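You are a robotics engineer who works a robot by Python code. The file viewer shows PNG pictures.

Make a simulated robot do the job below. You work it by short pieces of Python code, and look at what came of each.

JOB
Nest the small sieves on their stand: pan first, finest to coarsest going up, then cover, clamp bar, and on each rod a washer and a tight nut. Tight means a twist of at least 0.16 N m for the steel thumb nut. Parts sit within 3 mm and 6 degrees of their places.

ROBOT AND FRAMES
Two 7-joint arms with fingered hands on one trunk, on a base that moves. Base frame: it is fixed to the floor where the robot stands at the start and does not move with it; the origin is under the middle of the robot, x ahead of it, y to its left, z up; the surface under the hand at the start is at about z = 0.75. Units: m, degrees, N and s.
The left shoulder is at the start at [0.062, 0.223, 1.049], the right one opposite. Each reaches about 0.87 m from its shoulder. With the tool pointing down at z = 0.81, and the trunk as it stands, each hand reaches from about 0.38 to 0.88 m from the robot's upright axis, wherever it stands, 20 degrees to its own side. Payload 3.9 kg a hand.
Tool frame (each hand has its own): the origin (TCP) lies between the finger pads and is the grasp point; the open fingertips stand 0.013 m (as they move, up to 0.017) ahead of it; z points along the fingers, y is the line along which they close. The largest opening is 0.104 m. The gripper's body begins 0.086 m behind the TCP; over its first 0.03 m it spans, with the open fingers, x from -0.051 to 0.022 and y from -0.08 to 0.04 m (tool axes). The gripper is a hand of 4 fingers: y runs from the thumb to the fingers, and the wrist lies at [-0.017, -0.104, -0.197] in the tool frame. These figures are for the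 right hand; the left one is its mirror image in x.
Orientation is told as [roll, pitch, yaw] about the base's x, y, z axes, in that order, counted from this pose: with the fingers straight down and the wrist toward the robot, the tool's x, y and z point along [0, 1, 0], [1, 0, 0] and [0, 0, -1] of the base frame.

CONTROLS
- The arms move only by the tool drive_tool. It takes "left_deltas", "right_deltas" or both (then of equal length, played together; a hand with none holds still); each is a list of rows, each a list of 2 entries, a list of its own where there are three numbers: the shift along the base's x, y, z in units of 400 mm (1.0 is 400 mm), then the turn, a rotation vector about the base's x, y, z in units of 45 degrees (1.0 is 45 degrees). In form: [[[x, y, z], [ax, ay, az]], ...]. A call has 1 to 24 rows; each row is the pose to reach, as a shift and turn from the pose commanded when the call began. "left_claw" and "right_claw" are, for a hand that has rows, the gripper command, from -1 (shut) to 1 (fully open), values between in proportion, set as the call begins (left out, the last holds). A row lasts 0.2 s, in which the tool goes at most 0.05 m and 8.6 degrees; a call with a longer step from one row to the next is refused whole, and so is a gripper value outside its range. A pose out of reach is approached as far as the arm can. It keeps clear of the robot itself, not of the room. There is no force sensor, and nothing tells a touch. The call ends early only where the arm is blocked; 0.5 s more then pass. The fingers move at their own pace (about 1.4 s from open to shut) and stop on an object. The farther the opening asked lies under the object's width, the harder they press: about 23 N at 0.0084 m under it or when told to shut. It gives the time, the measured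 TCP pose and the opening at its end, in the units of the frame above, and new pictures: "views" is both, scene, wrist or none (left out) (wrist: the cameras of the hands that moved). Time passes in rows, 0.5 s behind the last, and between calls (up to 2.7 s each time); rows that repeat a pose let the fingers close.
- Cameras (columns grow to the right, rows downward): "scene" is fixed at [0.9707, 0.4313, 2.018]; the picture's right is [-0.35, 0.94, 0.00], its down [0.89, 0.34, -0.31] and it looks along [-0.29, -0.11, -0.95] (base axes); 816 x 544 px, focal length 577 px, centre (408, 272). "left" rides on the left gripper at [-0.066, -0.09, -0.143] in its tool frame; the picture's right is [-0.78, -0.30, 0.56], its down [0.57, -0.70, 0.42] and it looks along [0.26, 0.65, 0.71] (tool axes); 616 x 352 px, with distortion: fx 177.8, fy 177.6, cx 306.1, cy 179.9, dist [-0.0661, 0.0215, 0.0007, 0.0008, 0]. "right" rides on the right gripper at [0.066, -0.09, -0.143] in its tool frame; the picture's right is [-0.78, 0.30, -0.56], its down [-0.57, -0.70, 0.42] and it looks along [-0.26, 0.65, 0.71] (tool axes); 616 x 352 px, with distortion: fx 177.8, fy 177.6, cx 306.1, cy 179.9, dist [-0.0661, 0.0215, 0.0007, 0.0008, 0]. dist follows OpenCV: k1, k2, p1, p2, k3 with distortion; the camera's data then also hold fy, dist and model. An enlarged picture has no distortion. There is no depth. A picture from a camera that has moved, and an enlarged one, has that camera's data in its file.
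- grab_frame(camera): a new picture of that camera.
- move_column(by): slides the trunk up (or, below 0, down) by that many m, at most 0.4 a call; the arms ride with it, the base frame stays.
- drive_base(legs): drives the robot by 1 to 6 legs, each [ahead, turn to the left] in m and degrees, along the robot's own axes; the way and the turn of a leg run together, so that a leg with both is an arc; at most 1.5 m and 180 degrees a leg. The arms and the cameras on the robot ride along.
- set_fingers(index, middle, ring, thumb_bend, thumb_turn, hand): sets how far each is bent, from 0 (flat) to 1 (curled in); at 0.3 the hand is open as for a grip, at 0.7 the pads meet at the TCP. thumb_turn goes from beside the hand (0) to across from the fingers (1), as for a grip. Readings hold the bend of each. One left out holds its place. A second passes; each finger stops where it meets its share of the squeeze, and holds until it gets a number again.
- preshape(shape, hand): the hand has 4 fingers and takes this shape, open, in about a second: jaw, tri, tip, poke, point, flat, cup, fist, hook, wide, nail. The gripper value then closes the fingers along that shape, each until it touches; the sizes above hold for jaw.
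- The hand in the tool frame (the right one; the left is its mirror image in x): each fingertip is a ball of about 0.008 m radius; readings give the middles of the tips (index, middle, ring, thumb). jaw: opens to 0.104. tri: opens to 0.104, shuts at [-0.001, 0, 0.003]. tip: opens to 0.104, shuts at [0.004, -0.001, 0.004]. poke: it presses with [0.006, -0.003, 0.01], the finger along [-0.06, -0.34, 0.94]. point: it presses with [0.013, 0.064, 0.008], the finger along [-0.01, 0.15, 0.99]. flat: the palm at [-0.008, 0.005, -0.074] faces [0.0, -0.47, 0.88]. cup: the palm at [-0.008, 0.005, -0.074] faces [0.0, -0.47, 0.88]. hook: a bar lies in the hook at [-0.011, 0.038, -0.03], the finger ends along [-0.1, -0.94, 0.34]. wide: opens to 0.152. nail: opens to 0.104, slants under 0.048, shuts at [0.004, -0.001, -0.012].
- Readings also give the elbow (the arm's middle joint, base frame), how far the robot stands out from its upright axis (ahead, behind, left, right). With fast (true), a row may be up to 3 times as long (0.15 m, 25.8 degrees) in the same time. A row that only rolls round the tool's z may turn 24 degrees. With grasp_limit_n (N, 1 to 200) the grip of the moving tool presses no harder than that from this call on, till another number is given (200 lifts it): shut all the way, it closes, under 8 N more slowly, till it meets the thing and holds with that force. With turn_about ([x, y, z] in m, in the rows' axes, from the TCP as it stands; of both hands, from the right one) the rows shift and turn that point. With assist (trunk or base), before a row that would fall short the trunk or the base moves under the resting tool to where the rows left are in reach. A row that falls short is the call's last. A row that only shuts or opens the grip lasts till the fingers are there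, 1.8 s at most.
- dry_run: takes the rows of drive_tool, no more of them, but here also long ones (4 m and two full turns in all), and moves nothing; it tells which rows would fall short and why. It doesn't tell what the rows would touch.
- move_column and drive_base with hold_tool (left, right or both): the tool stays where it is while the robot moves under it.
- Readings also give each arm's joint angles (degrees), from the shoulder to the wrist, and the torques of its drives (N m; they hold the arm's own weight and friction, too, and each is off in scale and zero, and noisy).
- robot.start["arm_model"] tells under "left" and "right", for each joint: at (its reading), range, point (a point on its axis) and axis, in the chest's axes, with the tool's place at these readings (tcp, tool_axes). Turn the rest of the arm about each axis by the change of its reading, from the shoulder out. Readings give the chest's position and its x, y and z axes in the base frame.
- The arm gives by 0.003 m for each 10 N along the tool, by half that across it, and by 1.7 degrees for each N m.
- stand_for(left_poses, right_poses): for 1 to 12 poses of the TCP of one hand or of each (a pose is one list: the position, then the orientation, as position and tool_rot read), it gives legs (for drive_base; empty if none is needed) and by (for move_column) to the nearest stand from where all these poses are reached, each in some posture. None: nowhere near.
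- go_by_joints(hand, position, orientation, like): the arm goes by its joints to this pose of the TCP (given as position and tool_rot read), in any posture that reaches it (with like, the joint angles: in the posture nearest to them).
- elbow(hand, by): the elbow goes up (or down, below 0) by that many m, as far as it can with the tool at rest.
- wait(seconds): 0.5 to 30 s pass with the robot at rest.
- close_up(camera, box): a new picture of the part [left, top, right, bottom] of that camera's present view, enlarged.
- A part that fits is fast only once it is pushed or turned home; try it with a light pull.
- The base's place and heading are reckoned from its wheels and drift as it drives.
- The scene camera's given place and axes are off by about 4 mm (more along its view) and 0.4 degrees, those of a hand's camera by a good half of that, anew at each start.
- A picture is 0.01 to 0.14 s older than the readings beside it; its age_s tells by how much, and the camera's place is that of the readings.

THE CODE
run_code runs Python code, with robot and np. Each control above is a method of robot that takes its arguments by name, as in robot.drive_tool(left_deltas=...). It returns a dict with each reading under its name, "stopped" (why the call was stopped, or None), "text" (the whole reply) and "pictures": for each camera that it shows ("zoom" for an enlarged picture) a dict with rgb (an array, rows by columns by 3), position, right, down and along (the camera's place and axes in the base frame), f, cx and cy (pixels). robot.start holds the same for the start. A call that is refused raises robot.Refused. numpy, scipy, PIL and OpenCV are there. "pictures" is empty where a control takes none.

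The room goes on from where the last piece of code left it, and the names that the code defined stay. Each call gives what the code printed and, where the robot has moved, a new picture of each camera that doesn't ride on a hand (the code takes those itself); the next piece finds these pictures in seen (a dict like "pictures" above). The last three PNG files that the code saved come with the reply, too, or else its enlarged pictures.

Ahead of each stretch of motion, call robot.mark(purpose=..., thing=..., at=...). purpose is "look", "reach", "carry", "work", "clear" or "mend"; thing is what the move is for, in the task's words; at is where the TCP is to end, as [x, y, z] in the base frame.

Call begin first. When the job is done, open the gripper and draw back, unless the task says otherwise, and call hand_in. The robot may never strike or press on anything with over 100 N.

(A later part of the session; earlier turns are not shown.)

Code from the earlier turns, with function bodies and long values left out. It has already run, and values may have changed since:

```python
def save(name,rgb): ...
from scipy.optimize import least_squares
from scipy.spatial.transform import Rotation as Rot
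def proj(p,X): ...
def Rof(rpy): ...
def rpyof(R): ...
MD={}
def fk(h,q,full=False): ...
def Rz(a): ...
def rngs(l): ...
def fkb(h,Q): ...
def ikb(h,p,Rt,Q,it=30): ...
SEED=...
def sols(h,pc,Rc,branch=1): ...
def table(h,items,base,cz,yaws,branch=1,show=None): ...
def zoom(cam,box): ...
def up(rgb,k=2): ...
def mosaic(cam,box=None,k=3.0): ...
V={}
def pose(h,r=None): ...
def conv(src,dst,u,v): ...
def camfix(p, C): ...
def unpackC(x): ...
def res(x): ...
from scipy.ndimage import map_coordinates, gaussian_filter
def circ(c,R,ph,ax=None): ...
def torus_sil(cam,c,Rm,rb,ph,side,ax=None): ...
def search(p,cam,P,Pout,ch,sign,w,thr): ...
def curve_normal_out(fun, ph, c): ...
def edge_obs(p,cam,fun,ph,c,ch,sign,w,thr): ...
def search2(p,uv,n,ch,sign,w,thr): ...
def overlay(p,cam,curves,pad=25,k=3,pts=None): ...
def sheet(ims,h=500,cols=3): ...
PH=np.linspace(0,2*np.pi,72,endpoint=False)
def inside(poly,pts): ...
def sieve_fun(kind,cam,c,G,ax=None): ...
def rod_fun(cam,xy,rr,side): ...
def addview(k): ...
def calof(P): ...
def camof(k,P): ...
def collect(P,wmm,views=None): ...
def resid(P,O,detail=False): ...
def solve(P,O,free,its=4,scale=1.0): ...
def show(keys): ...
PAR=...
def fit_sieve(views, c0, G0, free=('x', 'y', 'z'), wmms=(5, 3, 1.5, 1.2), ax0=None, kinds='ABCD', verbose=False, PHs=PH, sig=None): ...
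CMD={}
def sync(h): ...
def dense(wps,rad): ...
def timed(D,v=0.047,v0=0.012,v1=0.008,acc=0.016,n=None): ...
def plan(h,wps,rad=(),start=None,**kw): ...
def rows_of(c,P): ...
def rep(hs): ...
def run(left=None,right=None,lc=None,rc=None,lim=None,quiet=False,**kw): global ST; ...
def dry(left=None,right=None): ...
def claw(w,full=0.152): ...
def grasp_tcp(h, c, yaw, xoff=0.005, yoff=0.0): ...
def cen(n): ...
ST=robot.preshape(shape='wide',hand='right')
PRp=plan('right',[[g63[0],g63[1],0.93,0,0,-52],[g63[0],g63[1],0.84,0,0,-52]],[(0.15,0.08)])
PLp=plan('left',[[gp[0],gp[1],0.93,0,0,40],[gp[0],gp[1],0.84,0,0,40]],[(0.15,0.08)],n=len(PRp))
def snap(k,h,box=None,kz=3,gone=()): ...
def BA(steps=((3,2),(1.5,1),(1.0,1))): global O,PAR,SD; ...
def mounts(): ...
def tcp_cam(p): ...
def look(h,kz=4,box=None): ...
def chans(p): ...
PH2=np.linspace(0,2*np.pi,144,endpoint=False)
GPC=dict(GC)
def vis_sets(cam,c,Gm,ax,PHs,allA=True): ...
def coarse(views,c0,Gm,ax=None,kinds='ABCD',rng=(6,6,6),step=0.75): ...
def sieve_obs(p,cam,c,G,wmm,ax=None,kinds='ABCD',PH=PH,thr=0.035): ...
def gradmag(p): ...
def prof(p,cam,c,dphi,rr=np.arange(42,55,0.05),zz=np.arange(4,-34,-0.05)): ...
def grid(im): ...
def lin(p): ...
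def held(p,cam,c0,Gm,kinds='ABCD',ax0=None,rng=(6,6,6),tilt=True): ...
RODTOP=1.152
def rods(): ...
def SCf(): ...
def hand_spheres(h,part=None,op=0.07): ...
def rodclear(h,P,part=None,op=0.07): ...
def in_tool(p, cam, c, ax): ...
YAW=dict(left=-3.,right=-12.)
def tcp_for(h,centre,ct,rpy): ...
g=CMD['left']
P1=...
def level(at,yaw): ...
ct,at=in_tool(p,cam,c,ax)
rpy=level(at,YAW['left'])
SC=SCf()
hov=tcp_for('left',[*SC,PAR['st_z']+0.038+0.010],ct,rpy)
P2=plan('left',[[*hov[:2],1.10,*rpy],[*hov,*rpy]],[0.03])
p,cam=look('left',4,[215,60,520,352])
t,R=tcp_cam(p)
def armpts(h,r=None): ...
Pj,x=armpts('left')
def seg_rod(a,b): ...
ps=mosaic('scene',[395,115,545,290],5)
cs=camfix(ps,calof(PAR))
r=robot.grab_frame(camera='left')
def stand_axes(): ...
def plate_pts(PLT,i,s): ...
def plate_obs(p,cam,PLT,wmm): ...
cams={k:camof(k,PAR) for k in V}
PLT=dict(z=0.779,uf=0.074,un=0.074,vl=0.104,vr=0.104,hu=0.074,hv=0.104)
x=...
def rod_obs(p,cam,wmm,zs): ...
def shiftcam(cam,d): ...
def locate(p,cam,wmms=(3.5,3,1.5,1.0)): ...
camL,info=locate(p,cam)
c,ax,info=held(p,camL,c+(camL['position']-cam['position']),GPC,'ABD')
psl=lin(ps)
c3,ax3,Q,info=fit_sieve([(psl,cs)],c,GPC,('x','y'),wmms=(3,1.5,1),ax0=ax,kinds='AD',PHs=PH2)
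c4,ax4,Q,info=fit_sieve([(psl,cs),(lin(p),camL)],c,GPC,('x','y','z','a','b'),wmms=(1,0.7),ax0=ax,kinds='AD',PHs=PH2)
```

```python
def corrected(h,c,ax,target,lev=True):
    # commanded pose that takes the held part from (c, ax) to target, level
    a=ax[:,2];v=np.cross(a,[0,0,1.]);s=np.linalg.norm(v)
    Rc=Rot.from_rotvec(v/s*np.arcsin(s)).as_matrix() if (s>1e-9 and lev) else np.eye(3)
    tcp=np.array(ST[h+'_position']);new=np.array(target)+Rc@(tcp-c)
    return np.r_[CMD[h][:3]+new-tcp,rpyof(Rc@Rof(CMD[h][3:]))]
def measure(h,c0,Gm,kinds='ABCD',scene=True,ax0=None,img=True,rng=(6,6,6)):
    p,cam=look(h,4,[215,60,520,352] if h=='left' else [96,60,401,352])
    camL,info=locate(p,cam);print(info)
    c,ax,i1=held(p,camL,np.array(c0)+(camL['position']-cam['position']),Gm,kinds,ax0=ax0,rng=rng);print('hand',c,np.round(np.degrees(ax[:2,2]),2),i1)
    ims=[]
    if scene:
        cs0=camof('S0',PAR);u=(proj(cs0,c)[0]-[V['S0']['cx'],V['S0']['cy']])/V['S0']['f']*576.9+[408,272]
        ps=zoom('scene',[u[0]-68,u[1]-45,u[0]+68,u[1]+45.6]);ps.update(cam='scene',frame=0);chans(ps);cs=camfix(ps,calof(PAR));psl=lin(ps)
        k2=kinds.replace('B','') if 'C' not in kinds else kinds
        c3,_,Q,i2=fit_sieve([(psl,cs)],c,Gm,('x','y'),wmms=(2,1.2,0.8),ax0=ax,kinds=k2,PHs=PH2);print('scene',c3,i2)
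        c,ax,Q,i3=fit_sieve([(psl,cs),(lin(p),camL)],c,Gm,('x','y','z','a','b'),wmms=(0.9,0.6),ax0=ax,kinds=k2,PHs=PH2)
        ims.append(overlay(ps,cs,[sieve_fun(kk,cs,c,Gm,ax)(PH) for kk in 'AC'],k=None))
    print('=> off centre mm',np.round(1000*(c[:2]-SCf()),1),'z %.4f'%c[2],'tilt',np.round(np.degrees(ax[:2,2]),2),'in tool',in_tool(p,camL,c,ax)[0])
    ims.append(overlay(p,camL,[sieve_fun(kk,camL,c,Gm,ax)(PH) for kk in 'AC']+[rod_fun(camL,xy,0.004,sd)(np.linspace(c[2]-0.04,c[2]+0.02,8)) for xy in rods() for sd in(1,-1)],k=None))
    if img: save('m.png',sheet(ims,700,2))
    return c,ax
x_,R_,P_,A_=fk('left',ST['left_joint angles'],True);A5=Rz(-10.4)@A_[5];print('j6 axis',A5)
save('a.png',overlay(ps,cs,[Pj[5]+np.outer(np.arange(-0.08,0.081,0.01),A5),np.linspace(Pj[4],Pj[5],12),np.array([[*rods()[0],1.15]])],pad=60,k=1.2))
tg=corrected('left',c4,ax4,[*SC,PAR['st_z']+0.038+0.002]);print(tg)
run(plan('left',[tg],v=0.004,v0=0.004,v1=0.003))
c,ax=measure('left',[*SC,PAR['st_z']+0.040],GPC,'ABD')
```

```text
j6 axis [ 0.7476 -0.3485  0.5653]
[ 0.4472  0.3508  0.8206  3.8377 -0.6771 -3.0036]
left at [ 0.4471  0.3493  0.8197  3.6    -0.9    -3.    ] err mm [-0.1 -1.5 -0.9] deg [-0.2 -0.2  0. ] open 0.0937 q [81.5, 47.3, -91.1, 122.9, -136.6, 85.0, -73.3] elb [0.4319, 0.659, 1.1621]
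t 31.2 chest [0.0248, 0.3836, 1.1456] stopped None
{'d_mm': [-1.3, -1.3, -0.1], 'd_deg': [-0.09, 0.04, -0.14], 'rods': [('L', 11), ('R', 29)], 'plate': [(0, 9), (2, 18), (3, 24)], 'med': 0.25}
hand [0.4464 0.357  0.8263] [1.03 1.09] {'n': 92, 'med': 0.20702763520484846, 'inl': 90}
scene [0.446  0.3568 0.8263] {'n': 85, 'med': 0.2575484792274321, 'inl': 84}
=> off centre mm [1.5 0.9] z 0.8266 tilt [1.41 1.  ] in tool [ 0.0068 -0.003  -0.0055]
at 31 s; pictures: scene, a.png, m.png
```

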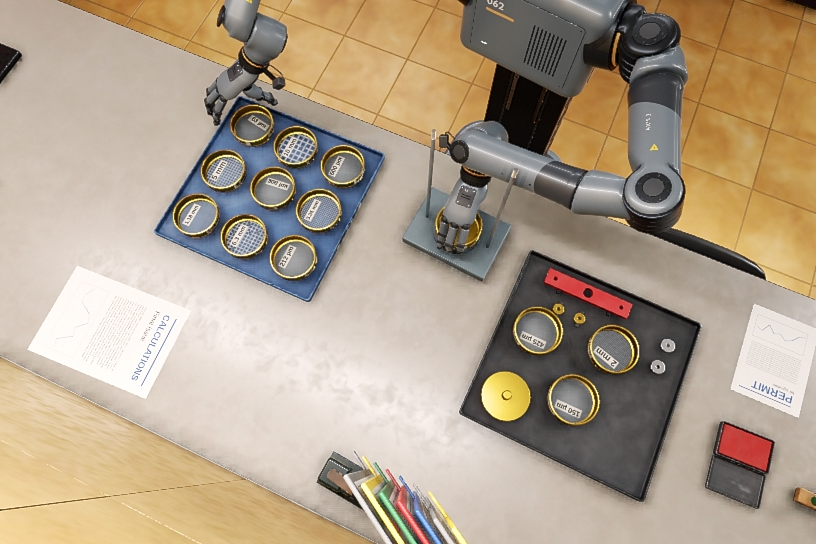

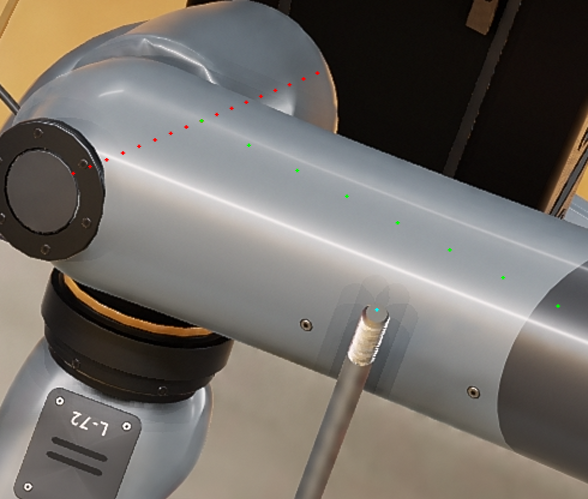

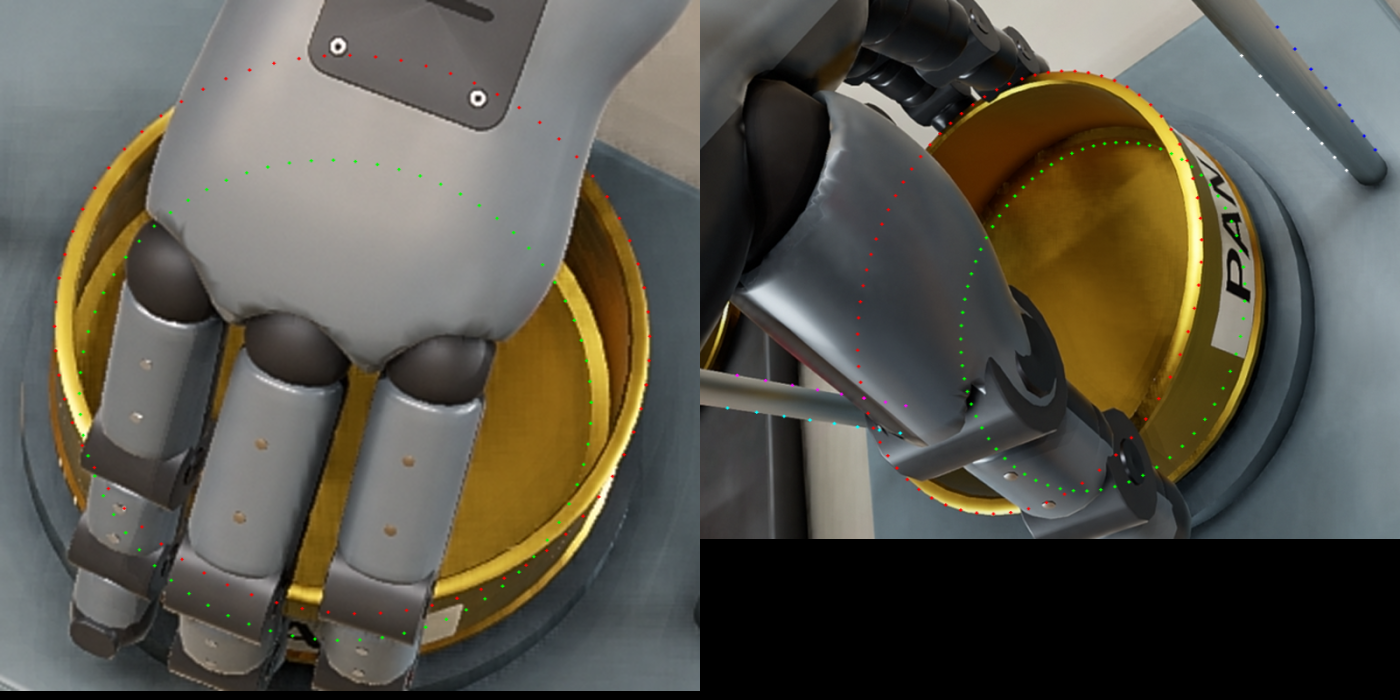

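```python
ps=mosaic('scene',[440,125,600,225],6);ps['frame']=0;cs=camfix(ps,calof(PAR))
Pj,x=armpts('left');x_,R_,P_,A_=fk('left',ST['left_joint angles'],True);A5=Rz(-10.4)@A_[5];A4=Rz(-10.4)@A_[4];A3=np.cross(A4,A5)
print(A4,A5,A3,ST['left_joint torques'])
cur=[Pj[5]+d*A5+np.outer(np.arange(0,0.26,0.01),A4) for d in(0.04,0.06,0.08,0.10)]
save('a.png',overlay(ps,cs,cur+[np.c_[np.tile(rods()[0],(8,1)),np.linspace(1.01,1.15,8)]],pad=150,k=1.5))
for z in np.arange(1.04,1.151,0.01):
    v=np.array([*rods()[0],z])-Pj[5];print(round(z,2),np.round([v@A4,v@A5,v@A3],3))
```

```text
[0.2214 0.9267 0.3036] [ 0.7386 -0.3627  0.5683] [ 0.6368  0.0984 -0.7648] [12.98, 3.49, 9.16, 1.73, -0.12, 0.39, -0.06]
1.04 [0.101 0.071 0.062]
1.05 [0.104 0.076 0.054]
1.06 [0.107 0.082 0.046]
1.07 [0.11  0.088 0.039]
1.08 [0.113 0.093 0.031]
1.09 [0.116 0.099 0.023]
1.1 [0.119 0.105 0.016]
1.11 [0.123 0.11  0.008]
1.12 [0.126 0.116 0.   ]
1.13 [ 0.129  0.122 -0.007]
1.14 [ 0.132  0.128 -0.015]
1.15 [ 0.135  0.133 -0.022]
at 31 s; pictures: a.png
```

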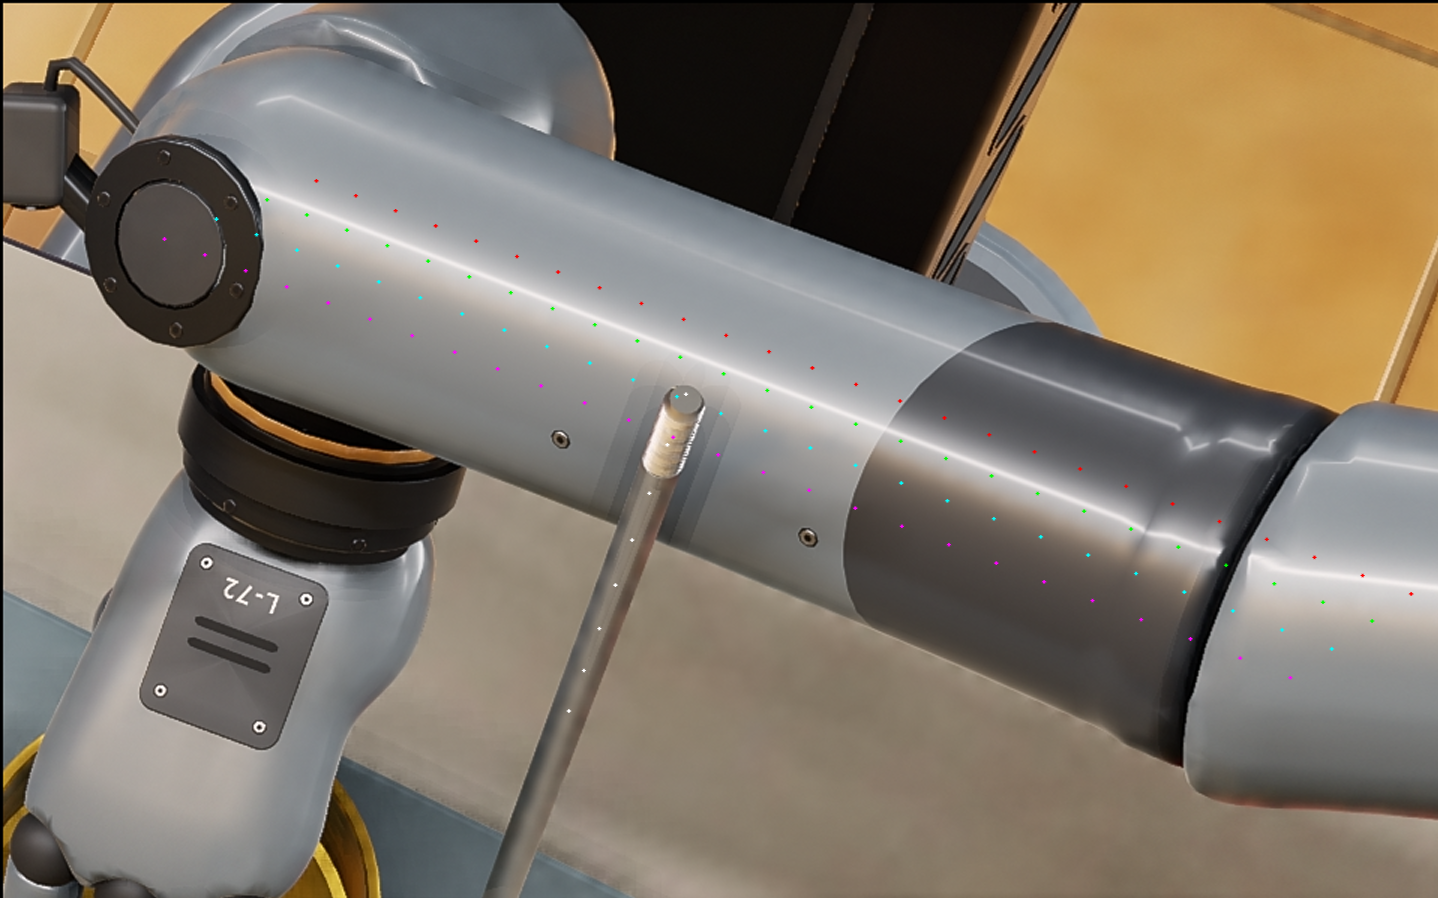

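```python
tg=CMD['left'].copy();tg[:3]+=[-0.0009,-0.0005,-0.0078]
run(plan('left',[tg],v=0.003,v0=0.003,v1=0.002))
c,ax=measure('left',[*SC,PAR['st_z']+0.0315],GPC,'ABD');print(ST['left_joint torques'],ST['left_bend'])
```

```text
left at [ 0.447   0.3489  0.8148  3.4    -1.5    -3.    ] err mm [ 0.7 -1.4  2. ] deg [-0.4 -0.8  0. ] open 0.1003 q [81.0, 46.6, -91.6, 122.8, -138.0, 85.3, -72.4] elb [0.4341, 0.6557, 1.1592]
t 32.3 chest [0.0241, 0.3839, 1.1457] stopped None
{'d_mm': [-1.0, -1.1, -0.4], 'd_deg': [-0.04, 0.02, -0.21], 'rods': [('L', 12), ('R', 28)], 'plate': [(0, 10), (2, 18), (3, 25)], 'med': 0.25}
hand [0.4457 0.3569 0.8192] [0.89 0.65] {'n': 103, 'med': 0.2074070418246652, 'inl': 100}
scene [0.4452 0.3565 0.8192] {'n': 85, 'med': 0.20908041274516564, 'inl': 84}
=> off centre mm [0.9 0.8] z 0.8196 tilt [1.42 0.53] in tool [ 0.0071 -0.0026 -0.0029]
[9.91, 2.45, 6.21, 2.82, 0.87, -0.15, -0.23] [0.32, 0.34, 0.38, 0.23, 0.98]
at 32 s; pictures: scene, m.png
```

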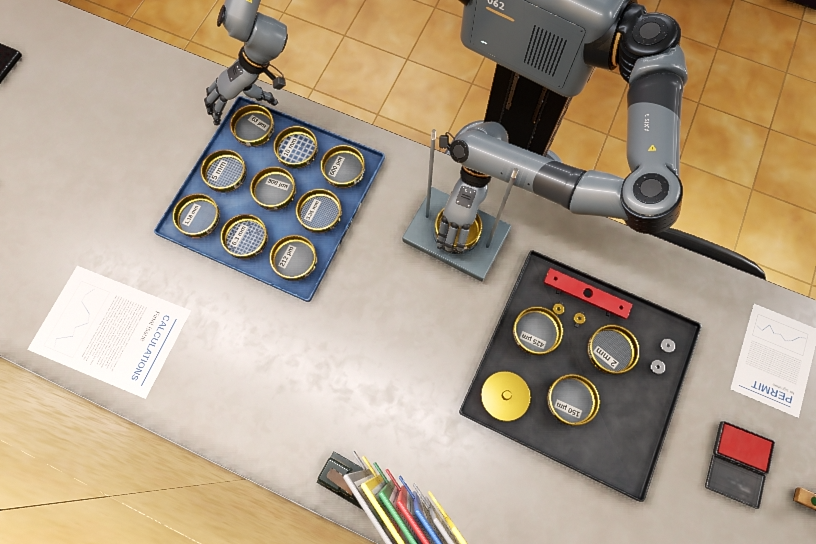

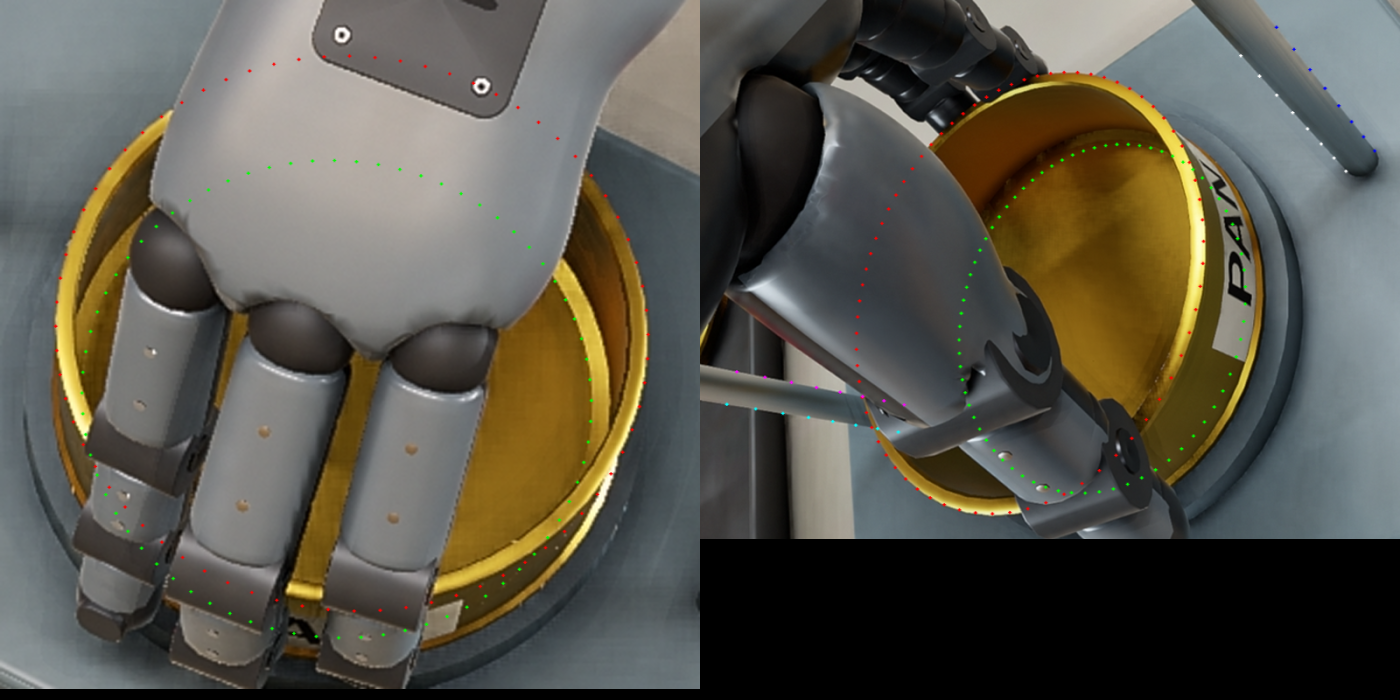

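```python
robot.mark(purpose='clear',thing='pan',at=[0.42,0.35,1.2])
run([CMD['left']],lc=claw(0.124))
print(ST['left_joint torques'],ST['left_bend'],ST['left_fingertips'])
c,ax=measure('left',[*SC,0.819],GPC,'ABD')
d=robot.dry_run(left_deltas=[[[0,0,0.1],[0,0,0]]]);print({k:v for k,v in d.items() if k!='pictures'})
```

```text
left at [ 0.4473  0.3491  0.8147  3.5    -0.7    -3.1   ] err mm [ 1.  -1.2  1.9] deg [-0.3 -0.  -0.1] open 0.1293 q [80.8, 46.5, -91.8, 122.4, -137.6, 84.8, -72.7] elb [0.4337, 0.6567, 1.1541]
t 33.8 chest [0.0246, 0.3836, 1.1456] stopped None
[12.63, 4.03, 8.34, 1.69, -0.06, 0.31, -0.07] [0.25, 0.25, 0.23, 0.0, 0.97] [[-0.013, 0.0695, -0.0045], [0.0112, 0.0698, -0.0017], [0.0354, 0.0697, -0.0054], [-0.0001, -0.071, -0.0035]]
{'d_mm': [-1.0, -0.7, -0.7], 'd_deg': [-0.05, -0.04, -0.07], 'rods': [('L', 12), ('R', 28)], 'plate': [(0, 10), (2, 19), (3, 25)], 'med': 0.25}
hand [0.4454 0.3571 0.8191] [0.92 0.74] {'n': 112, 'med': 0.19365114388591675, 'inl': 105}
scene [0.4447 0.3567 0.8191] {'n': 79, 'med': 0.23983381778646187, 'inl': 78}
=> off centre mm [0.5 0.9] z 0.8196 tilt [1.55 0.46] in tool [ 0.0081 -0.002  -0.0059]
{'stopped': None, 'text': 'every row is in reach\nleft fingertips at the last pose, as now bent (base frame): [[0.514, 0.333, 0.857], [0.517, 0.357, 0.856], [0.518, 0.382, 0.861], [0.375, 0.354, 0.856]]', 'every row is in reach': '', 'left fingertips at the last pose, as now bent (base frame)': [[0.514, 0.333, 0.857], [0.517, 0.357, 0.856], [0.518, 0.382, 0.861], [0.375, 0.354, 0.856]]}
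at 34 s; pictures: scene, m.png
```

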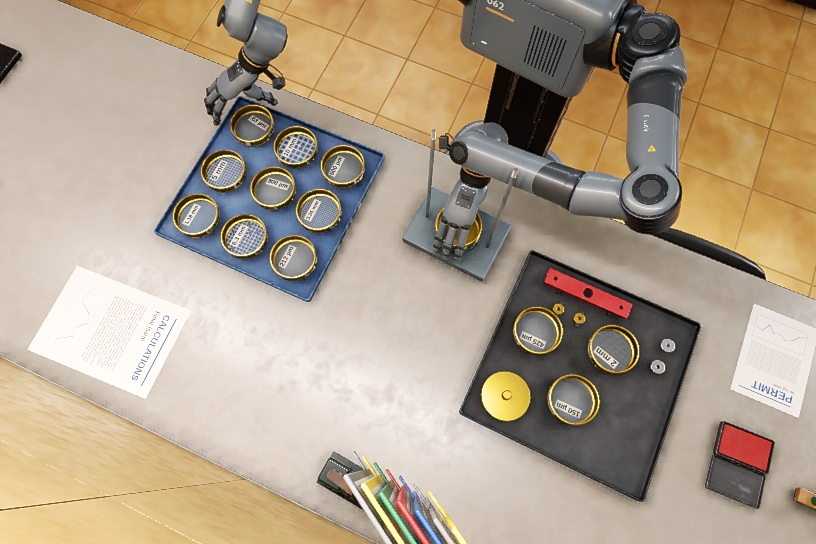

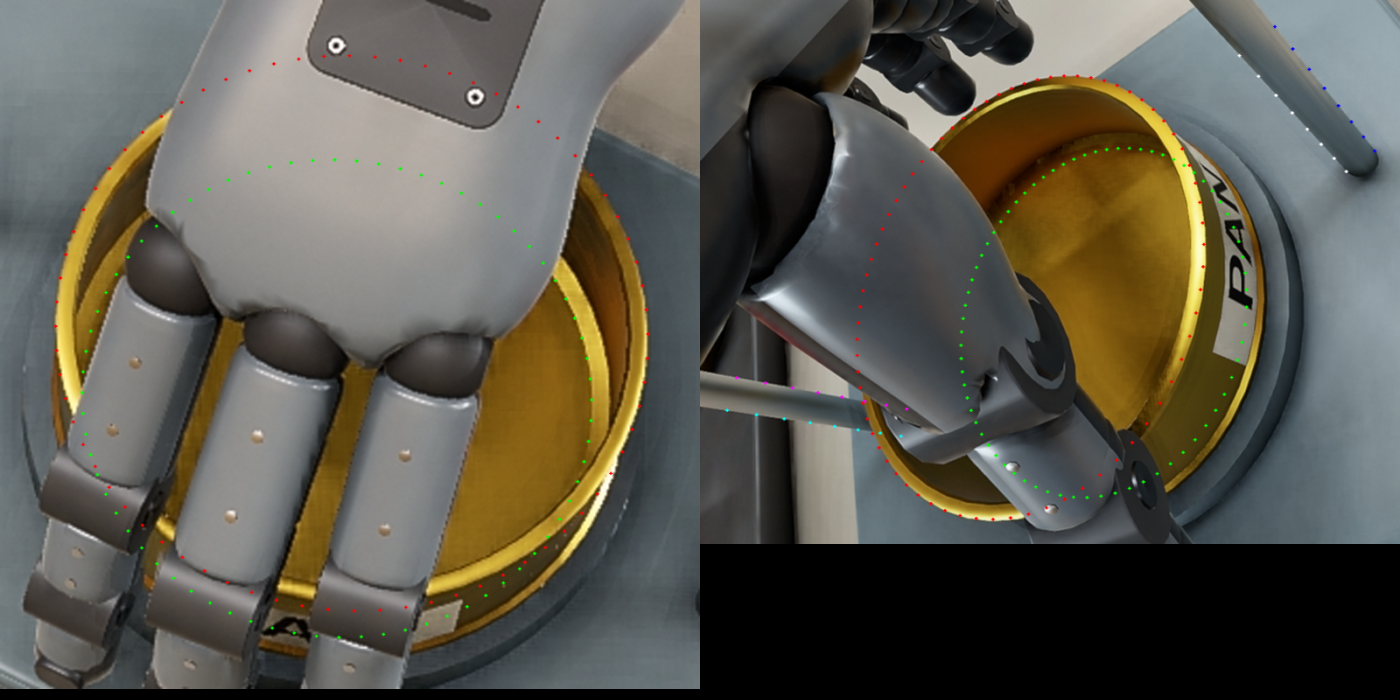

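```python
BASE=np.array([0.0246,0.3838]);HEAD=-10.4
def tochest(q6,cz):
    Rb=Rz(HEAD);return Rb.T@(np.array(q6[:3])-np.r_[BASE,cz]),Rb.T@Rof(q6[3:])
def track(h,q,P,cz,wts=None,gain=0.0,qn=None,sub=4,start=None):
    q=np.array(q,float);out=[];m=MD[h];Wt=np.ones(7) if wts is None else np.array(wts)
    P=np.vstack([start,P]) if start is not None else P
    for i in range(1,len(P)):
        for a in np.linspace(0,1,sub+1)[1:]:
            p,Rt=tochest(P[i-1]*(1-a)+P[i]*a,cz)
            for it in range(2):
                x,R,Pp,A=fk(h,q,True);e=np.r_[p-x,Rot.from_matrix(Rt@R.T).as_rotvec()];J=np.r_[np.cross(A,x-Pp).T,A.T]
                Jw=J*Wt;Ji=Wt[:,None]*(Jw.T@np.linalg.inv(Jw@Jw.T+1e-6*np.eye(6)));dq=np.degrees(Ji@e)
                if gain and it==0: dq+=(np.eye(7)-Ji@J)@(gain/sub*(qn-q))
                q+=dq
        out.append(q.copy())
    return np.array(out)
def fore(h,q,cz):
    x,R,P,A=fk(h,q,True);Rb=Rz(HEAD);P=P@Rb.T+np.r_[BASE,cz];A=A@Rb.T
    w=P[4]+A[4]*((P[5]-P[4])@A[4]);e=P[4]+A[4]*0.06
    X=np.linspace(w,e,30);cl=min(float(np.sqrt(((X[:,:2]-rd)**2).sum(1)+np.clip(X[:,2]-RODTOP,0,None)**2).min()) for rd in rods())-0.038-0.004
    return cl,P[3]
q0=[-22.5,73.4,57.7,122.2,-93.6,91.6,-166.3];s0=np.array([0.4682,0.686,1.1,0,0.1,-10.3])
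print('L1',track('left',q0,PLp,1.146,start=s0)[-1].round(0),'real [43.2,62.2,-27.8,47.0,-136.1,60.3,-137.8]')
print('R1',track('right',[87.9,52.5,-48.6,88.9,-112.3,93.7,-130.0],PRp,1.146,start=np.array([0.5975,0.2218,1.1489,0,-0.1,-10.4]))[-1].round(0),'real [32.7,116.3,-63.5,109.1,-116.2,36.3,-105.1]')
print('L2',track('left',[42.7,57.3,-29.8,40.2,-137.5,53.4,-137.6],P1,1.144,start=g)[-1].round(0),'real [111.4,64.0,-59.0,109.8,-89.1,103.7,-103.2]')
print('L3',track('left',[111.4,64.0,-59.0,109.8,-89.1,103.7,-103.2],P2,1.1456,start=P1[-1])[-1].round(0),'real [82.1,48.4,-89.7,124.0,-134.7,84.7,-73.5]')
print(fore('left',ST['left_joint angles'],1.1456))
for h,yaw in (('left',-3),('right',-12)):
  for z in (0.84,1.0):
    for br in (1,-1):
        pc,Rc=tochest([0.445,0.356,z,0,0,yaw],1.146);Q,mg,P=sols(h,pc,Rc,br);o=[]
        for q,m_ in zip(Q,mg):
            cl,el=fore(h,q,1.146)
            if abs(el[1]-0.384)>0.15 and (br==-1 or (q[6]<0 and q[4]<0)): o.append((round(float(el[2]),2),int(cl*1000),int(m_)))
        print(h,z,br,sorted(dict((a[0],a) for a in o).values())[::2])
```

```text
L1 [  42.   62.  -26.   48. -137.   61. -138.] real [43.2,62.2,-27.8,47.0,-136.1,60.3,-137.8]
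R1 [  35.  115.  -66.  109. -118.   37. -104.] real [32.7,116.3,-63.5,109.1,-116.2,36.3,-105.1]
L2 [  94.   51.  -36.  109. -104.  120. -105.] real [111.4,64.0,-59.0,109.8,-89.1,103.7,-103.2]
L3 [  82.   49.  -90.  124. -135.   84.  -74.] real [82.1,48.4,-89.7,124.0,-134.7,84.7,-73.5]
(0.002981290167458652, array([0.4337, 0.6557, 1.1547]))
left 0.84 1 [(0.96, 28, 1), (0.98, 25, 5), (1.02, 21, 12), (1.04, 20, 14), (1.08, 16, 15), (1.12, 12, 16), (1.18, 8, 16), (1.25, 6, 18)]
left 0.84 -1 [(0.86, 53, 7), (0.89, 34, 10), (0.91, 32, 11), (0.93, 31, 12), (0.97, 27, 13), (1.01, 22, 14), (1.03, 20, 14), (1.06, 17, 15), (1.09, 14, 15), (1.15, 10, 16), (1.2, 7, 17), (1.34, 60, 3)]
left 1.0 1 [(1.09, 34, 2), (1.11, 36, 4), (1.13, 39, 7), (1.15, 42, 10), (1.17, 46, 13), (1.22, 55, 13), (1.26, 63, 14)]
left 1.0 -1 [(1.09, 34, 2), (1.11, 36, 4), (1.13, 39, 7), (1.15, 42, 10), (1.17, 46, 13), (1.22, 55, 13), (1.26, 63, 14)]
right 0.84 1 [(0.96, 25, 0), (0.98, 24, 2), (1.02, 18, 11), (1.04, 16, 14), (1.07, 14, 18), (1.11, 11, 24), (1.17, 7, 29), (1.22, 7, 30)]
right 0.84 -1 [(0.86, 43, 15), (0.89, 33, 10), (0.92, 31, 10), (0.94, 28, 10), (0.96, 26, 11), (0.98, 24, 12), (1.02, 18, 16), (1.04, 16, 17), (1.07, 14, 20), (1.11, 11, 24), (1.17, 7, 29), (1.22, 7, 30)]
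right 1.0 1 [(1.1, 33, 2), (1.13, 36, 5), (1.15, 40, 9), (1.17, 43, 12), (1.19, 48, 15), (1.25, 59, 24), (1.29, 68, 26), (1.34, 78, 26)]
right 1.0 -1 [(1.1, 33, 2), (1.13, 36, 5), (1.15, 40, 9), (1.17, 43, 12), (1.19, 48, 15), (1.25, 59, 24), (1.29, 68, 26), (1.34, 78, 26)]
at 34 s; pictures: none, as the robot has not moved
```

```python
SEEDF=SEED.copy();SEEDF[:,4]+=180;SEEDF[:,5]*=-1;SEEDF[:,6]+=180
def sols(h,pc,Rc,branch=1):
    Q,e,P=ikb(h,pc,Rc,SEED if branch==1 else SEEDF,20)
    m=MD[h]['rng'];mg=np.minimum(Q-m[:,0],m[:,1]-Q).min(1)
    ok=(e<5e-4)&(mg>0)&(Q[:,5]*branch>0)
    if branch==1: ok&=(Q[:,6]<0)&(Q[:,4]<0)
    return Q[ok],mg[ok],P[ok]
def scan(h,z,yaw,cz,br):
    pc,Rc=tochest([0.445,0.356,z,0,0,yaw],cz);Q,mg,P=sols(h,pc,Rc,br);o=[]
    for q,m_ in zip(Q,mg):
        cl,el=fore(h,q,cz)
        if (el[1]-0.384)*(1 if h=='left' else -1)>0.15 and m_>9: o.append((round(float(el[2]-cz),2),int(cl*1000)))
    o=sorted(o);return [o[int(i)] for i in np.linspace(0,len(o)-1,4)] if o else None
for h in('left','right'):
    for cz in(1.146,1.26):
        for yaw in(-32,-20,-8,5,17):
            print(h,cz,yaw,scan(h,0.84,yaw,cz,1),'| flip',scan(h,0.84,yaw,cz,-1))
```

```text
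left 1.146 -32 [(-0.23, 7), (-0.17, -1), (-0.07, -4), (0.06, 0)] | flip [(-0.29, 96), (-0.29, 96), (-0.28, 101), (-0.28, 102)]
left 1.146 -20 [(-0.18, 11), (-0.13, 10), (-0.07, 10), (0.08, 8)] | flip [(-0.29, 107), (-0.29, 112), (-0.28, 117), (-0.26, 117)]
left 1.146 -8 [(-0.15, 22), (-0.12, 20), (-0.06, 15), (0.1, 8)] | flip [(-0.29, 106), (-0.27, 116), (-0.25, 122), (-0.22, 117)]
left 1.146 5 [(-0.14, 23), (-0.12, 21), (-0.06, 13), (0.11, 1)] | flip [(-0.29, 96), (-0.29, 96), (-0.29, 96), (-0.29, 98)]
left 1.146 17 [(-0.07, 5), (-0.02, 0), (-0.0, -2), (0.12, -3)] | flip None
left 1.26 -32 [(-0.08, -1), (-0.08, -1), (-0.05, 0), (-0.02, 1)] | flip [(-0.29, 98), (-0.26, 103), (-0.18, 98), (-0.03, 81)]
left 1.26 -20 [(-0.04, 8), (-0.04, 8), (-0.04, 8), (-0.01, 6)] | flip [(-0.29, 108), (-0.24, 115), (-0.18, 108), (-0.03, 84)]
left 1.26 -8 [(-0.06, 11), (-0.06, 11), (-0.04, 9), (0.0, 2)] | flip [(-0.29, 107), (-0.24, 123), (-0.19, 114), (-0.01, 73)]
left 1.26 5 [(-0.08, 10), (-0.08, 11), (-0.04, 2), (0.01, -6)] | flip [(-0.29, 97), (-0.25, 122), (-0.19, 111), (-0.07, 80)]
left 1.26 17 [(-0.11, 10), (-0.09, 5), (-0.06, -2), (0.02, -8)] | flip [(-0.29, 91), (-0.24, 114), (-0.19, 105), (-0.0, 45)]
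right 1.146 -32 [(-0.07, 6), (-0.01, 0), (0.03, -2), (0.14, 13)] | flip [(-0.28, 88), (-0.03, 70), (0.04, 63), (0.09, 60)]
right 1.146 -20 [(-0.13, 19), (-0.11, 17), (-0.07, 11), (0.13, 10)] | flip [(-0.28, 98), (-0.13, 93), (-0.09, 87), (0.15, 67)]
right 1.146 -8 [(-0.13, 17), (-0.12, 17), (-0.06, 12), (0.12, 11)] | flip [(-0.29, 106), (-0.21, 111), (-0.14, 100), (0.2, 72)]
right 1.146 5 [(-0.16, 10), (-0.13, 9), (-0.06, 7), (0.1, 8)] | flip [(-0.29, 114), (-0.22, 109), (-0.16, 102), (0.1, 80)]
right 1.146 17 [(-0.2, 0), (-0.17, -3), (-0.09, -4), (0.08, 0)] | flip [(-0.29, 100), (-0.22, 100), (-0.15, 95), (0.09, 78)]
right 1.26 -32 [(-0.13, 13), (-0.11, 9), (-0.04, 0), (0.03, 5)] | flip [(-0.29, 97), (-0.25, 115), (-0.19, 100), (-0.05, 63)]
right 1.26 -20 [(-0.12, 15), (-0.1, 13), (-0.03, 3), (0.03, 2)] | flip [(-0.29, 104), (-0.25, 123), (-0.19, 105), (-0.01, 65)]
right 1.26 -8 [(-0.11, 15), (-0.09, 14), (-0.03, 7), (0.02, 5)] | flip [(-0.29, 109), (-0.25, 122), (-0.19, 108), (0.04, 62)]
right 1.26 5 [(-0.1, 9), (-0.08, 9), (-0.03, 7), (0.0, 6)] | flip [(-0.29, 107), (-0.26, 115), (-0.22, 110), (-0.04, 83)]
right 1.26 17 [(-0.11, -2), (-0.1, -2), (-0.05, 0), (-0.01, 0)] | flip [(-0.29, 99), (-0.26, 102), (-0.2, 98), (-0.05, 81)]
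at 34 s; pictures: none, as the robot has not moved
```

```python
def swivel(h,q,q6,cz,n=60,step=4):
    p,Rt=tochest(q6,cz);out=[];m=MD[h]['rng']
    for sg in(1,-1):
        qq=np.array(q,float);prev=None
        for i in range(n):
            for it in range(8 if i==0 else 3):
                x,R,Pp,A=fk(h,qq,True);e=np.r_[p-x,Rot.from_matrix(Rt@R.T).as_rotvec()];J=np.r_[np.cross(A,x-Pp).T,A.T];dq=np.degrees(np.linalg.pinv(J)@e);qq+=dq*min(1,20/max(np.abs(dq).max(),1e-9))
            mg=np.minimum(qq-m[:,0],m[:,1]-qq).min();cl,el=fore(h,qq,cz)
            if mg<3 and i>10: break
            out.append((sg*i,el[2]-cz,cl,mg,qq.copy()))
            v=np.linalg.svd(J)[2][-1];v=v*np.sign(v@prev) if prev is not None else v*sg*np.sign(v[2]);prev=v;qq=qq+v*step
    return sorted(out,key=lambda a:a[0])
qs=[81,46.5,-91.8,122.4,-137.6,84.8,-72.7]
for h,yaws in(('right',(-25,-15,-5)),('left',(-15,-8))):
    for z in(0.835,0.86,0.882,0.906,0.93):
        for yaw in yaws:
            o=swivel(h,qs,[0.445,0.356+(0.006 if h=='right' else -0.006),z,0,0,yaw],1.146)
            print(h,z,yaw,' '.join('%.2f:%d(%d)'%(a[1],1000*a[2],a[3]) for a in o[::7] if a[3]>3))
```

```text
right 0.835 -25 0.19:38(3) 0.20:27(7) 0.20:22(11) 0.20:22(18) 0.17:22(27) 0.12:6(36) 0.05:1(30) -0.01:3(20) -0.09:11(11) -0.15:23(4)
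right 0.835 -15 0.19:42(3) 0.19:34(6) 0.21:33(12) 0.20:33(18) 0.17:33(27) 0.12:9(33) 0.05:5(32) -0.01:8(26) -0.09:15(17) -0.16:24(4)
right 0.835 -5 0.18:55(3) 0.21:47(13) 0.21:44(18) 0.18:29(27) 0.12:11(30) 0.05:8(29) -0.01:9(26) -0.09:14(16) -0.16:21(5)
right 0.86 -25 0.21:36(3) 0.22:26(9) 0.22:23(15) 0.21:22(23) 0.17:23(33) 0.11:5(34) 0.03:2(24) -0.03:5(14) -0.10:14(6)
right 0.86 -15 0.21:43(3) 0.22:35(8) 0.23:33(15) 0.21:33(23) 0.17:27(32) 0.11:8(31) 0.03:6(29) -0.03:10(20) -0.11:17(12)
right 0.86 -5 0.21:44(3) 0.23:44(14) 0.22:44(21) 0.18:26(29) 0.12:11(28) 0.04:8(27) -0.02:10(26) -0.10:15(16) -0.17:22(4)
right 0.882 -25 0.23:35(3) 0.24:26(11) 0.23:23(18) 0.21:23(28) 0.16:24(34) 0.09:4(30) 0.01:3(18) -0.05:8(9)
right 0.882 -15 0.23:42(3) 0.24:35(10) 0.24:34(18) 0.21:34(28) 0.16:23(30) 0.09:8(29) 0.02:7(25) -0.05:11(15) -0.13:20(7)
right 0.882 -5 0.23:45(3) 0.25:44(13) 0.24:44(21) 0.20:35(28) 0.14:15(27) 0.07:9(26) 0.00:9(25) -0.08:13(19) -0.15:20(9)
right 0.906 -25 0.25:35(3) 0.25:27(12) 0.24:24(22) 0.21:24(32) 0.15:25(32) 0.08:7(25) 0.02:4(15) -0.06:9(5)
right 0.906 -15 0.25:44(3) 0.26:37(12) 0.25:35(21) 0.21:36(30) 0.15:26(29) 0.08:10(28) 0.02:8(21) -0.06:12(11) -0.14:21(3)
right 0.906 -5 0.26:51(3) 0.26:46(11) 0.25:46(21) 0.21:41(27) 0.15:22(26) 0.08:11(25) 0.01:9(24) -0.07:13(17) -0.14:19(9)
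right 0.93 -25 0.27:37(3) 0.27:29(13) 0.25:26(25) 0.21:25(32) 0.15:27(31) 0.08:13(21) 0.01:5(10)
right 0.93 -15 0.27:49(3) 0.27:40(11) 0.26:38(23) 0.22:38(29) 0.16:35(28) 0.08:17(27) 0.02:10(18) -0.06:12(8)
right 0.93 -5 0.27:52(3) 0.28:50(11) 0.26:49(23) 0.22:46(26) 0.16:30(25) 0.08:17(25) 0.02:11(24) -0.06:13(14) -0.14:18(6)
left 0.835 -15 0.18:106(3) 0.20:87(8) 0.22:68(8) 0.22:54(10) 0.20:39(16) 0.16:11(18) 0.10:7(16) 0.03:8(15) -0.02:10(15) -0.09:13(14) -0.16:17(9)
left 0.835 -8 0.18:91(3) 0.20:72(8) 0.22:55(8) 0.22:44(11) 0.20:37(18) 0.15:8(19) 0.08:5(18) 0.03:8(17) -0.04:12(16) -0.11:18(14) -0.18:24(4)
left 0.86 -15 0.20:103(3) 0.22:84(8) 0.24:65(8) 0.25:52(9) 0.23:47(15) 0.18:19(16) 0.12:9(15) 0.06:8(14) 0.00:10(13) -0.07:12(13) -0.14:16(12) -0.20:18(4)
left 0.86 -8 0.21:82(3) 0.22:63(8) 0.24:48(8) 0.24:41(12) 0.21:38(18) 0.15:12(17) 0.09:7(16) 0.03:9(15) -0.04:12(14) -0.11:18(13) -0.18:24(6)
left 0.882 -15 0.23:91(3) 0.25:72(8) 0.26:56(7) 0.26:48(10) 0.23:43(16) 0.18:20(15) 0.12:10(14) 0.06:9(13) -0.01:10(12) -0.08:13(12) -0.15:16(11) -0.21:19(3)
left 0.882 -8 0.23:64(3) 0.25:48(6) 0.26:41(9) 0.24:40(17) 0.19:28(16) 0.13:11(15) 0.06:9(14) 0.00:11(13) -0.07:14(13) -0.14:20(12)
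left 0.906 -15 0.26:69(3) 0.27:54(6) 0.28:47(8) 0.25:48(15) 0.21:32(14) 0.15:17(13) 0.08:10(12) 0.03:10(12) -0.04:11(11) -0.12:14(11) -0.19:18(9)
left 0.906 -8 0.26:44(3) 0.28:40(6) 0.26:41(14) 0.22:42(15) 0.16:23(14) 0.09:12(14) 0.04:10(13) -0.03:13(12) -0.11:17(11) -0.18:24(6)
left 0.93 -15 0.29:47(3) 0.29:48(7) 0.26:52(14) 0.21:37(13) 0.15:25(12) 0.08:16(12) 0.03:12(11) -0.04:11(11) -0.12:14(10) -0.19:18(6)
left 0.93 -8 0.29:41(3) 0.28:42(11) 0.24:45(15) 0.19:38(14) 0.12:24(13) 0.07:16(13) -0.00:12(12) -0.07:15(11) -0.15:21(5)
at 34 s; pictures: none, as the robot has not moved
```

```python
def track(h,q,P,cz,start,sub=4,soft=13):
    q=np.array(q,float);out=[];m=MD[h]['rng'];P=np.vstack([start,P])
    for i in range(1,len(P)):
        for a in np.linspace(0,1,sub+1)[1:]:
            p,Rt=tochest(P[i-1]*(1-a)+P[i]*a,cz)
            for it in range(2):
                x,R,Pp,A=fk(h,q,True);e=np.r_[p-x,Rot.from_matrix(Rt@R.T).as_rotvec()];J=np.r_[np.cross(A,x-Pp).T,A.T]
                Ji=J.T@np.linalg.inv(J@J.T+1e-6*np.eye(6));dq=np.degrees(Ji@e)
                push=np.clip(m[:,0]+soft-q,0,None)-np.clip(q-m[:,1]+soft,0,None)
                dq+=(np.eye(7)-Ji@J)@push*0.8
                q+=dq
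        out.append(q.copy())
    return np.array(out)
def sim(h,P,q=None,start=None,cz=None,pr=True):
    cz=cz or ST['chest position'][2];Qs=track(h,ST[h+'_joint angles'] if q is None else q,P,cz,CMD[h] if start is None else start)
    F=[fore(h,qq,cz) for qq in Qs];m=MD[h]['rng'];mg=np.minimum(Qs-m[:,0],m[:,1]-Qs)
    i=int(np.argmin([f[0] for f in F]))
    if pr: print(h,'rows',len(P),'forearm gap %.0f mm at row %d'%(1000*F[i][0],i),'end gap %.0f'%(1000*F[-1][0]),'min margin %.0f (j%d)'%(mg.min(),mg.min(0).argmin()+1),'end q',Qs[-1].round(0),'elbow',F[-1][1].round(3))
    return Qs
sim('left',P1,[42.7,57.3,-29.8,40.2,-137.5,53.4,-137.6],g)
YAW=dict(left=-10.,right=-10.)
g150=grasp_tcp('left',cen('150'),40);c0=CMD['left']
PLb=plan('left',[[c0[0],c0[1],c0[2]+0.045,0,0,-6],[0.42,0.355,0.92,0,0,-10],[0.42,0.355,1.195,0,0,-8],[0.50,0.56,1.195,0,0,10],[g150[0],g150[1],0.92,0,0,40],[g150[0],g150[1],0.83,0,0,40]],[(0.012,0.02),0.04,(0.04,0.035),(0.06,0.12),(0.12,0.07)])
Qs=sim('left',PLb);print(rodclear('left',PLb),[int(1000*fore('left',q,1.146)[0]) for q in Qs[:12]]);dry(PLb)
def carry_path(h,g,apex_xy,yaw,zap=1.205):
    sgn=1 if h=='left' else -1;u,v=stand_axes();pre=np.r_[apex_xy,0]+sgn*v*0.19
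    return [[g[0],g[1],0.90,0,0,g[5]],[pre[0]+0.02*(h=='left'),pre[1],zap,0,0,yaw+sgn*8],[*apex_xy,zap,0,0,yaw]],[(0.07,0.1),(0.12,0.06)]
g63=np.r_[grasp_tcp('right',cen('63'),-52)-[0,0,0.008],0,0,-52];hv=grasp_tcp('right',[*SC,0],-10)
Pa=plan('right',[g63]);Qa=sim('right',Pa)
wp,rd=carry_path('right',g63,hv[:2],-10);Pb=plan('right',wp,rd,start=g63);Qb=sim('right',Pb,Qa[-1],g63)
Pc=plan('right',[[*hv[:2],0.835,0,0,-10]],start=Pb[-1]);Qc=sim('right',Pc,Qb[-1],Pb[-1])
```

```text
left rows 19 forearm gap 228 mm at row 18 end gap 228 min margin 8 (j6) end q [ 112.   65.  -60.  110.  -89.  103. -103.] elbow [0.37  0.7   1.321]
left rows 25 forearm gap 5 mm at row 0 end gap 277 min margin 9 (j4) end q [  69.   77.  -85.   78. -119.   58.  -99.] elbow [0.352 0.793 1.173]
(0.0279, 6, 15) [5, 10, 25, 45, 73, 107, 143, 179, 214, 233, 239, 248]
every row is in reach
left fingertips at the last pose, as now bent (base frame): [[0.781, 0.743, 0.834], [0.767, 0.762, 0.832], [0.751, 0.781, 0.835], [0.666, 0.663, 0.834]]
right rows 4 forearm gap 432 mm at row 3 end gap 432 min margin 34 (j2) end q [  30.  106.  -65.  105. -130.   36.  -95.] elbow [ 0.039 -0.132  1.213]
right rows 19 forearm gap 225 mm at row 18 end gap 225 min margin 9 (j6) end q [ 114.   47.  -60.  101.  -93.  102. -103.] elbow [0.289 0.033 1.323]
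right rows 10 forearm gap 7 mm at row 9 end gap 7 min margin 15 (j6) end q [  87.   34.  -89.  114. -132.   81.  -75.] elbow [0.344 0.046 1.165]
at 34 s; pictures: scene
```

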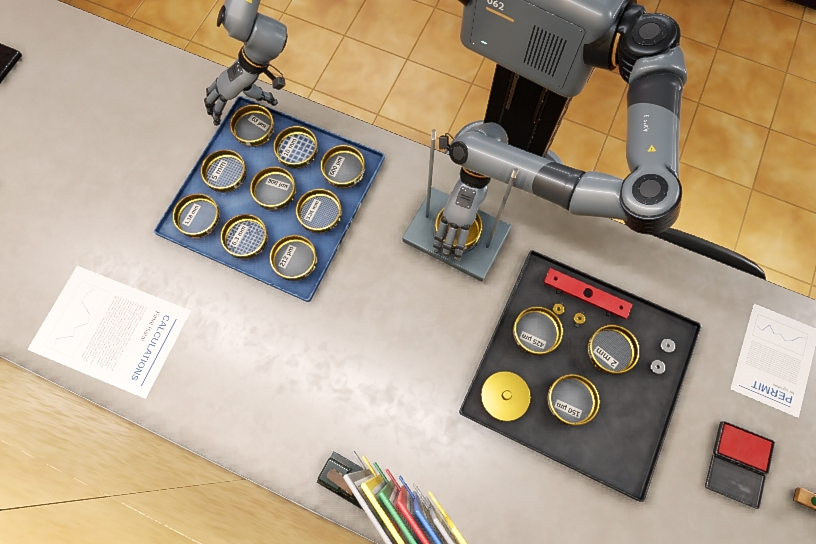

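```python
g150=grasp_tcp('left',cen('150'),25)
PLb=plan('left',[[c0[0],c0[1],c0[2]+0.045,0,0,-6],[0.42,0.355,0.92,0,0,-10],[0.42,0.355,1.195,0,0,-8],[0.50,0.56,1.195,0,0,8],[g150[0],g150[1],0.92,0,0,25],[g150[0],g150[1],0.83,0,0,25]],[(0.012,0.02),0.04,(0.04,0.035),(0.06,0.12),(0.12,0.07)],v=0.049,v1=0.012)
Qs=sim('left',PLb);print(rodclear('left',PLb))
robot.mark(purpose='reach',thing='150 µm sieve',at=[float(g150[0]),float(g150[1]),0.83])
run(PLb)
def lift_elbow(h,q,q6,cz,by):
    o=swivel(h,q,q6,cz,n=50,step=3);z0=fore(h,q,cz)[1][2]-cz;i0=[i for i,a in enumerate(o) if a[0]==0][0]
    dirn=1 if o[i0+3][1]>o[i0-2][1] else -1;i=i0
    while 0<i<len(o)-1 and o[i][1]<z0+by and (o[i+dirn][1]>=o[i][1]-1e-4): i+=dirn
    return o[i][4]
for by in(0.06,0.09,0.12):
    print('--apex',by);qa=lift_elbow('right',Qb[-1],Pb[-1],1.146,by);print(fore('right',qa,1.146)[1]);Qc=sim('right',Pc,qa,Pb[-1])
for by in(0.04,0.08,0.12):
    print('--now',by);qa=lift_elbow('right',ST['right_joint angles'],CMD['right'],1.146,by);print(qa.round(0),fore('right',qa,1.146)[1]);Qa=sim('right',Pa,qa);Qb2=sim('right',Pb,Qa[-1],g63);Qc=sim('right',Pc,Qb2[-1],Pb[-1])
ps=zoom('scene',[390,180,526,271]);ps.update(cam='scene',frame=0);chans(ps);cs=camfix(ps,calof(PAR));save('a.png',up(ps['rgb'],1.5))
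c,ax,Q,i=fit_sieve([(lin(ps),cs)],[*SC,0.8192],GPC,('x','y','z','a','b'),wmms=(2,1.2,0.8),kinds='AD',PHs=PH2);print(c,np.degrees(ax[:2,2]),i)
```

```text
left rows 24 forearm gap 5 mm at row 0 end gap 295 min margin 9 (j4) end q [  68.   81.  -86.   80. -115.   47. -114.] elbow [0.337 0.806 1.178]
(0.028, 6, 15)
left at [ 0.7185  0.708   0.8296 -0.2     0.     25.1   ] err mm [-0.5  0.2 -0.4] deg [-0.2  0.   0.1] open 0.1252 q [66.7, 81.7, -84.2, 80.1, -115.5, 47.5, -114.6] elb [0.3338, 0.8087, 1.1767]
t 39.0 chest [0.0257, 0.3828, 1.1451] stopped None
--apex 0.06
[0.2347 0.037  1.385 ]
right rows 10 forearm gap 9 mm at row 9 end gap 9 min margin 27 (j4) end q [ 107.   29. -106.  112. -121.   67.  -62.] elbow [0.347 0.101 1.254]
--apex 0.09
[0.2013 0.0494 1.4143]
right rows 10 forearm gap 19 mm at row 9 end gap 19 min margin 27 (j4) end q [ 120.   22. -115.  111. -115.   57.  -55.] elbow [0.334 0.15  1.301]
--apex 0.12
[0.1577 0.075  1.4446]
right rows 10 forearm gap 39 mm at row 9 end gap 39 min margin 13 (j1) end q [ 137.    9. -126.  110. -105.   40.  -46.] elbow [0.293 0.238 1.347]
--now 0.04
[ -25.  127.  -14.  105. -112.   27.  -95.] [ 0.0659 -0.0947  1.2974]
right rows 4 forearm gap 413 mm at row 3 end gap 413 min margin 6 (j1) end q [ -60.  132.   13.   99. -128.   25.  -74.] elbow [ 0.114 -0.098  1.268]
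right rows 19 forearm gap 248 mm at row 16 end gap 249 min margin -16 (j2) end q [ -37.  163.   84.   93.  -70.   80. -111.] elbow [0.182 0.059 1.385]
right rows 10 forearm gap 22 mm at row 9 end gap 22 min margin -37 (j2) end q [ -71.  184.   73.  107. -118.   63.  -69.] elbow [0.304 0.1   1.25 ]
--now 0.08
[ -37.  143.  -12.  104. -112.   16.  -80.] [ 0.1255 -0.0574  1.3296]
right rows 4 forearm gap 411 mm at row 3 end gap 411 min margin 6 (j1) end q [ -60.  133.   12.   99. -128.   24.  -72.] elbow [ 0.119 -0.096  1.27 ]
right rows 19 forearm gap 248 mm at row 16 end gap 249 min margin -16 (j2) end q [ -37.  163.   84.   93.  -70.   80. -111.] elbow [0.182 0.059 1.385]
right rows 10 forearm gap 22 mm at row 9 end gap 22 min margin -37 (j2) end q [ -71.  184.   73.  107. -118.   63.  -69.] elbow [0.304 0.1   1.25 ]
--now 0.12
[ -37.  143.  -12.  104. -112.   16.  -80.] [ 0.1255 -0.0574  1.3296]
right rows 4 forearm gap 411 mm at row 3 end gap 411 min margin 6 (j1) end q [ -60.  133.   12.   99. -128.   24.  -72.] elbow [ 0.119 -0.096  1.27 ]
right rows 19 forearm gap 248 mm at row 16 end gap 249 min margin -16 (j2) end q [ -37.  163.   84.   93.  -70.   80. -111.] elbow [0.182 0.059 1.385]
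right rows 10 forearm gap 22 mm at row 9 end gap 22 min margin -37 (j2) end q [ -71.  184.   73.  107. -118.   63.  -69.] elbow [0.304 0.1   1.25 ]
[0.4431 0.3563 0.8164] [-1.1984  0.0275] {'n': 149, 'med': 0.22284700294274096, 'inl': 149}
at 39 s; pictures: scene, a.png
```

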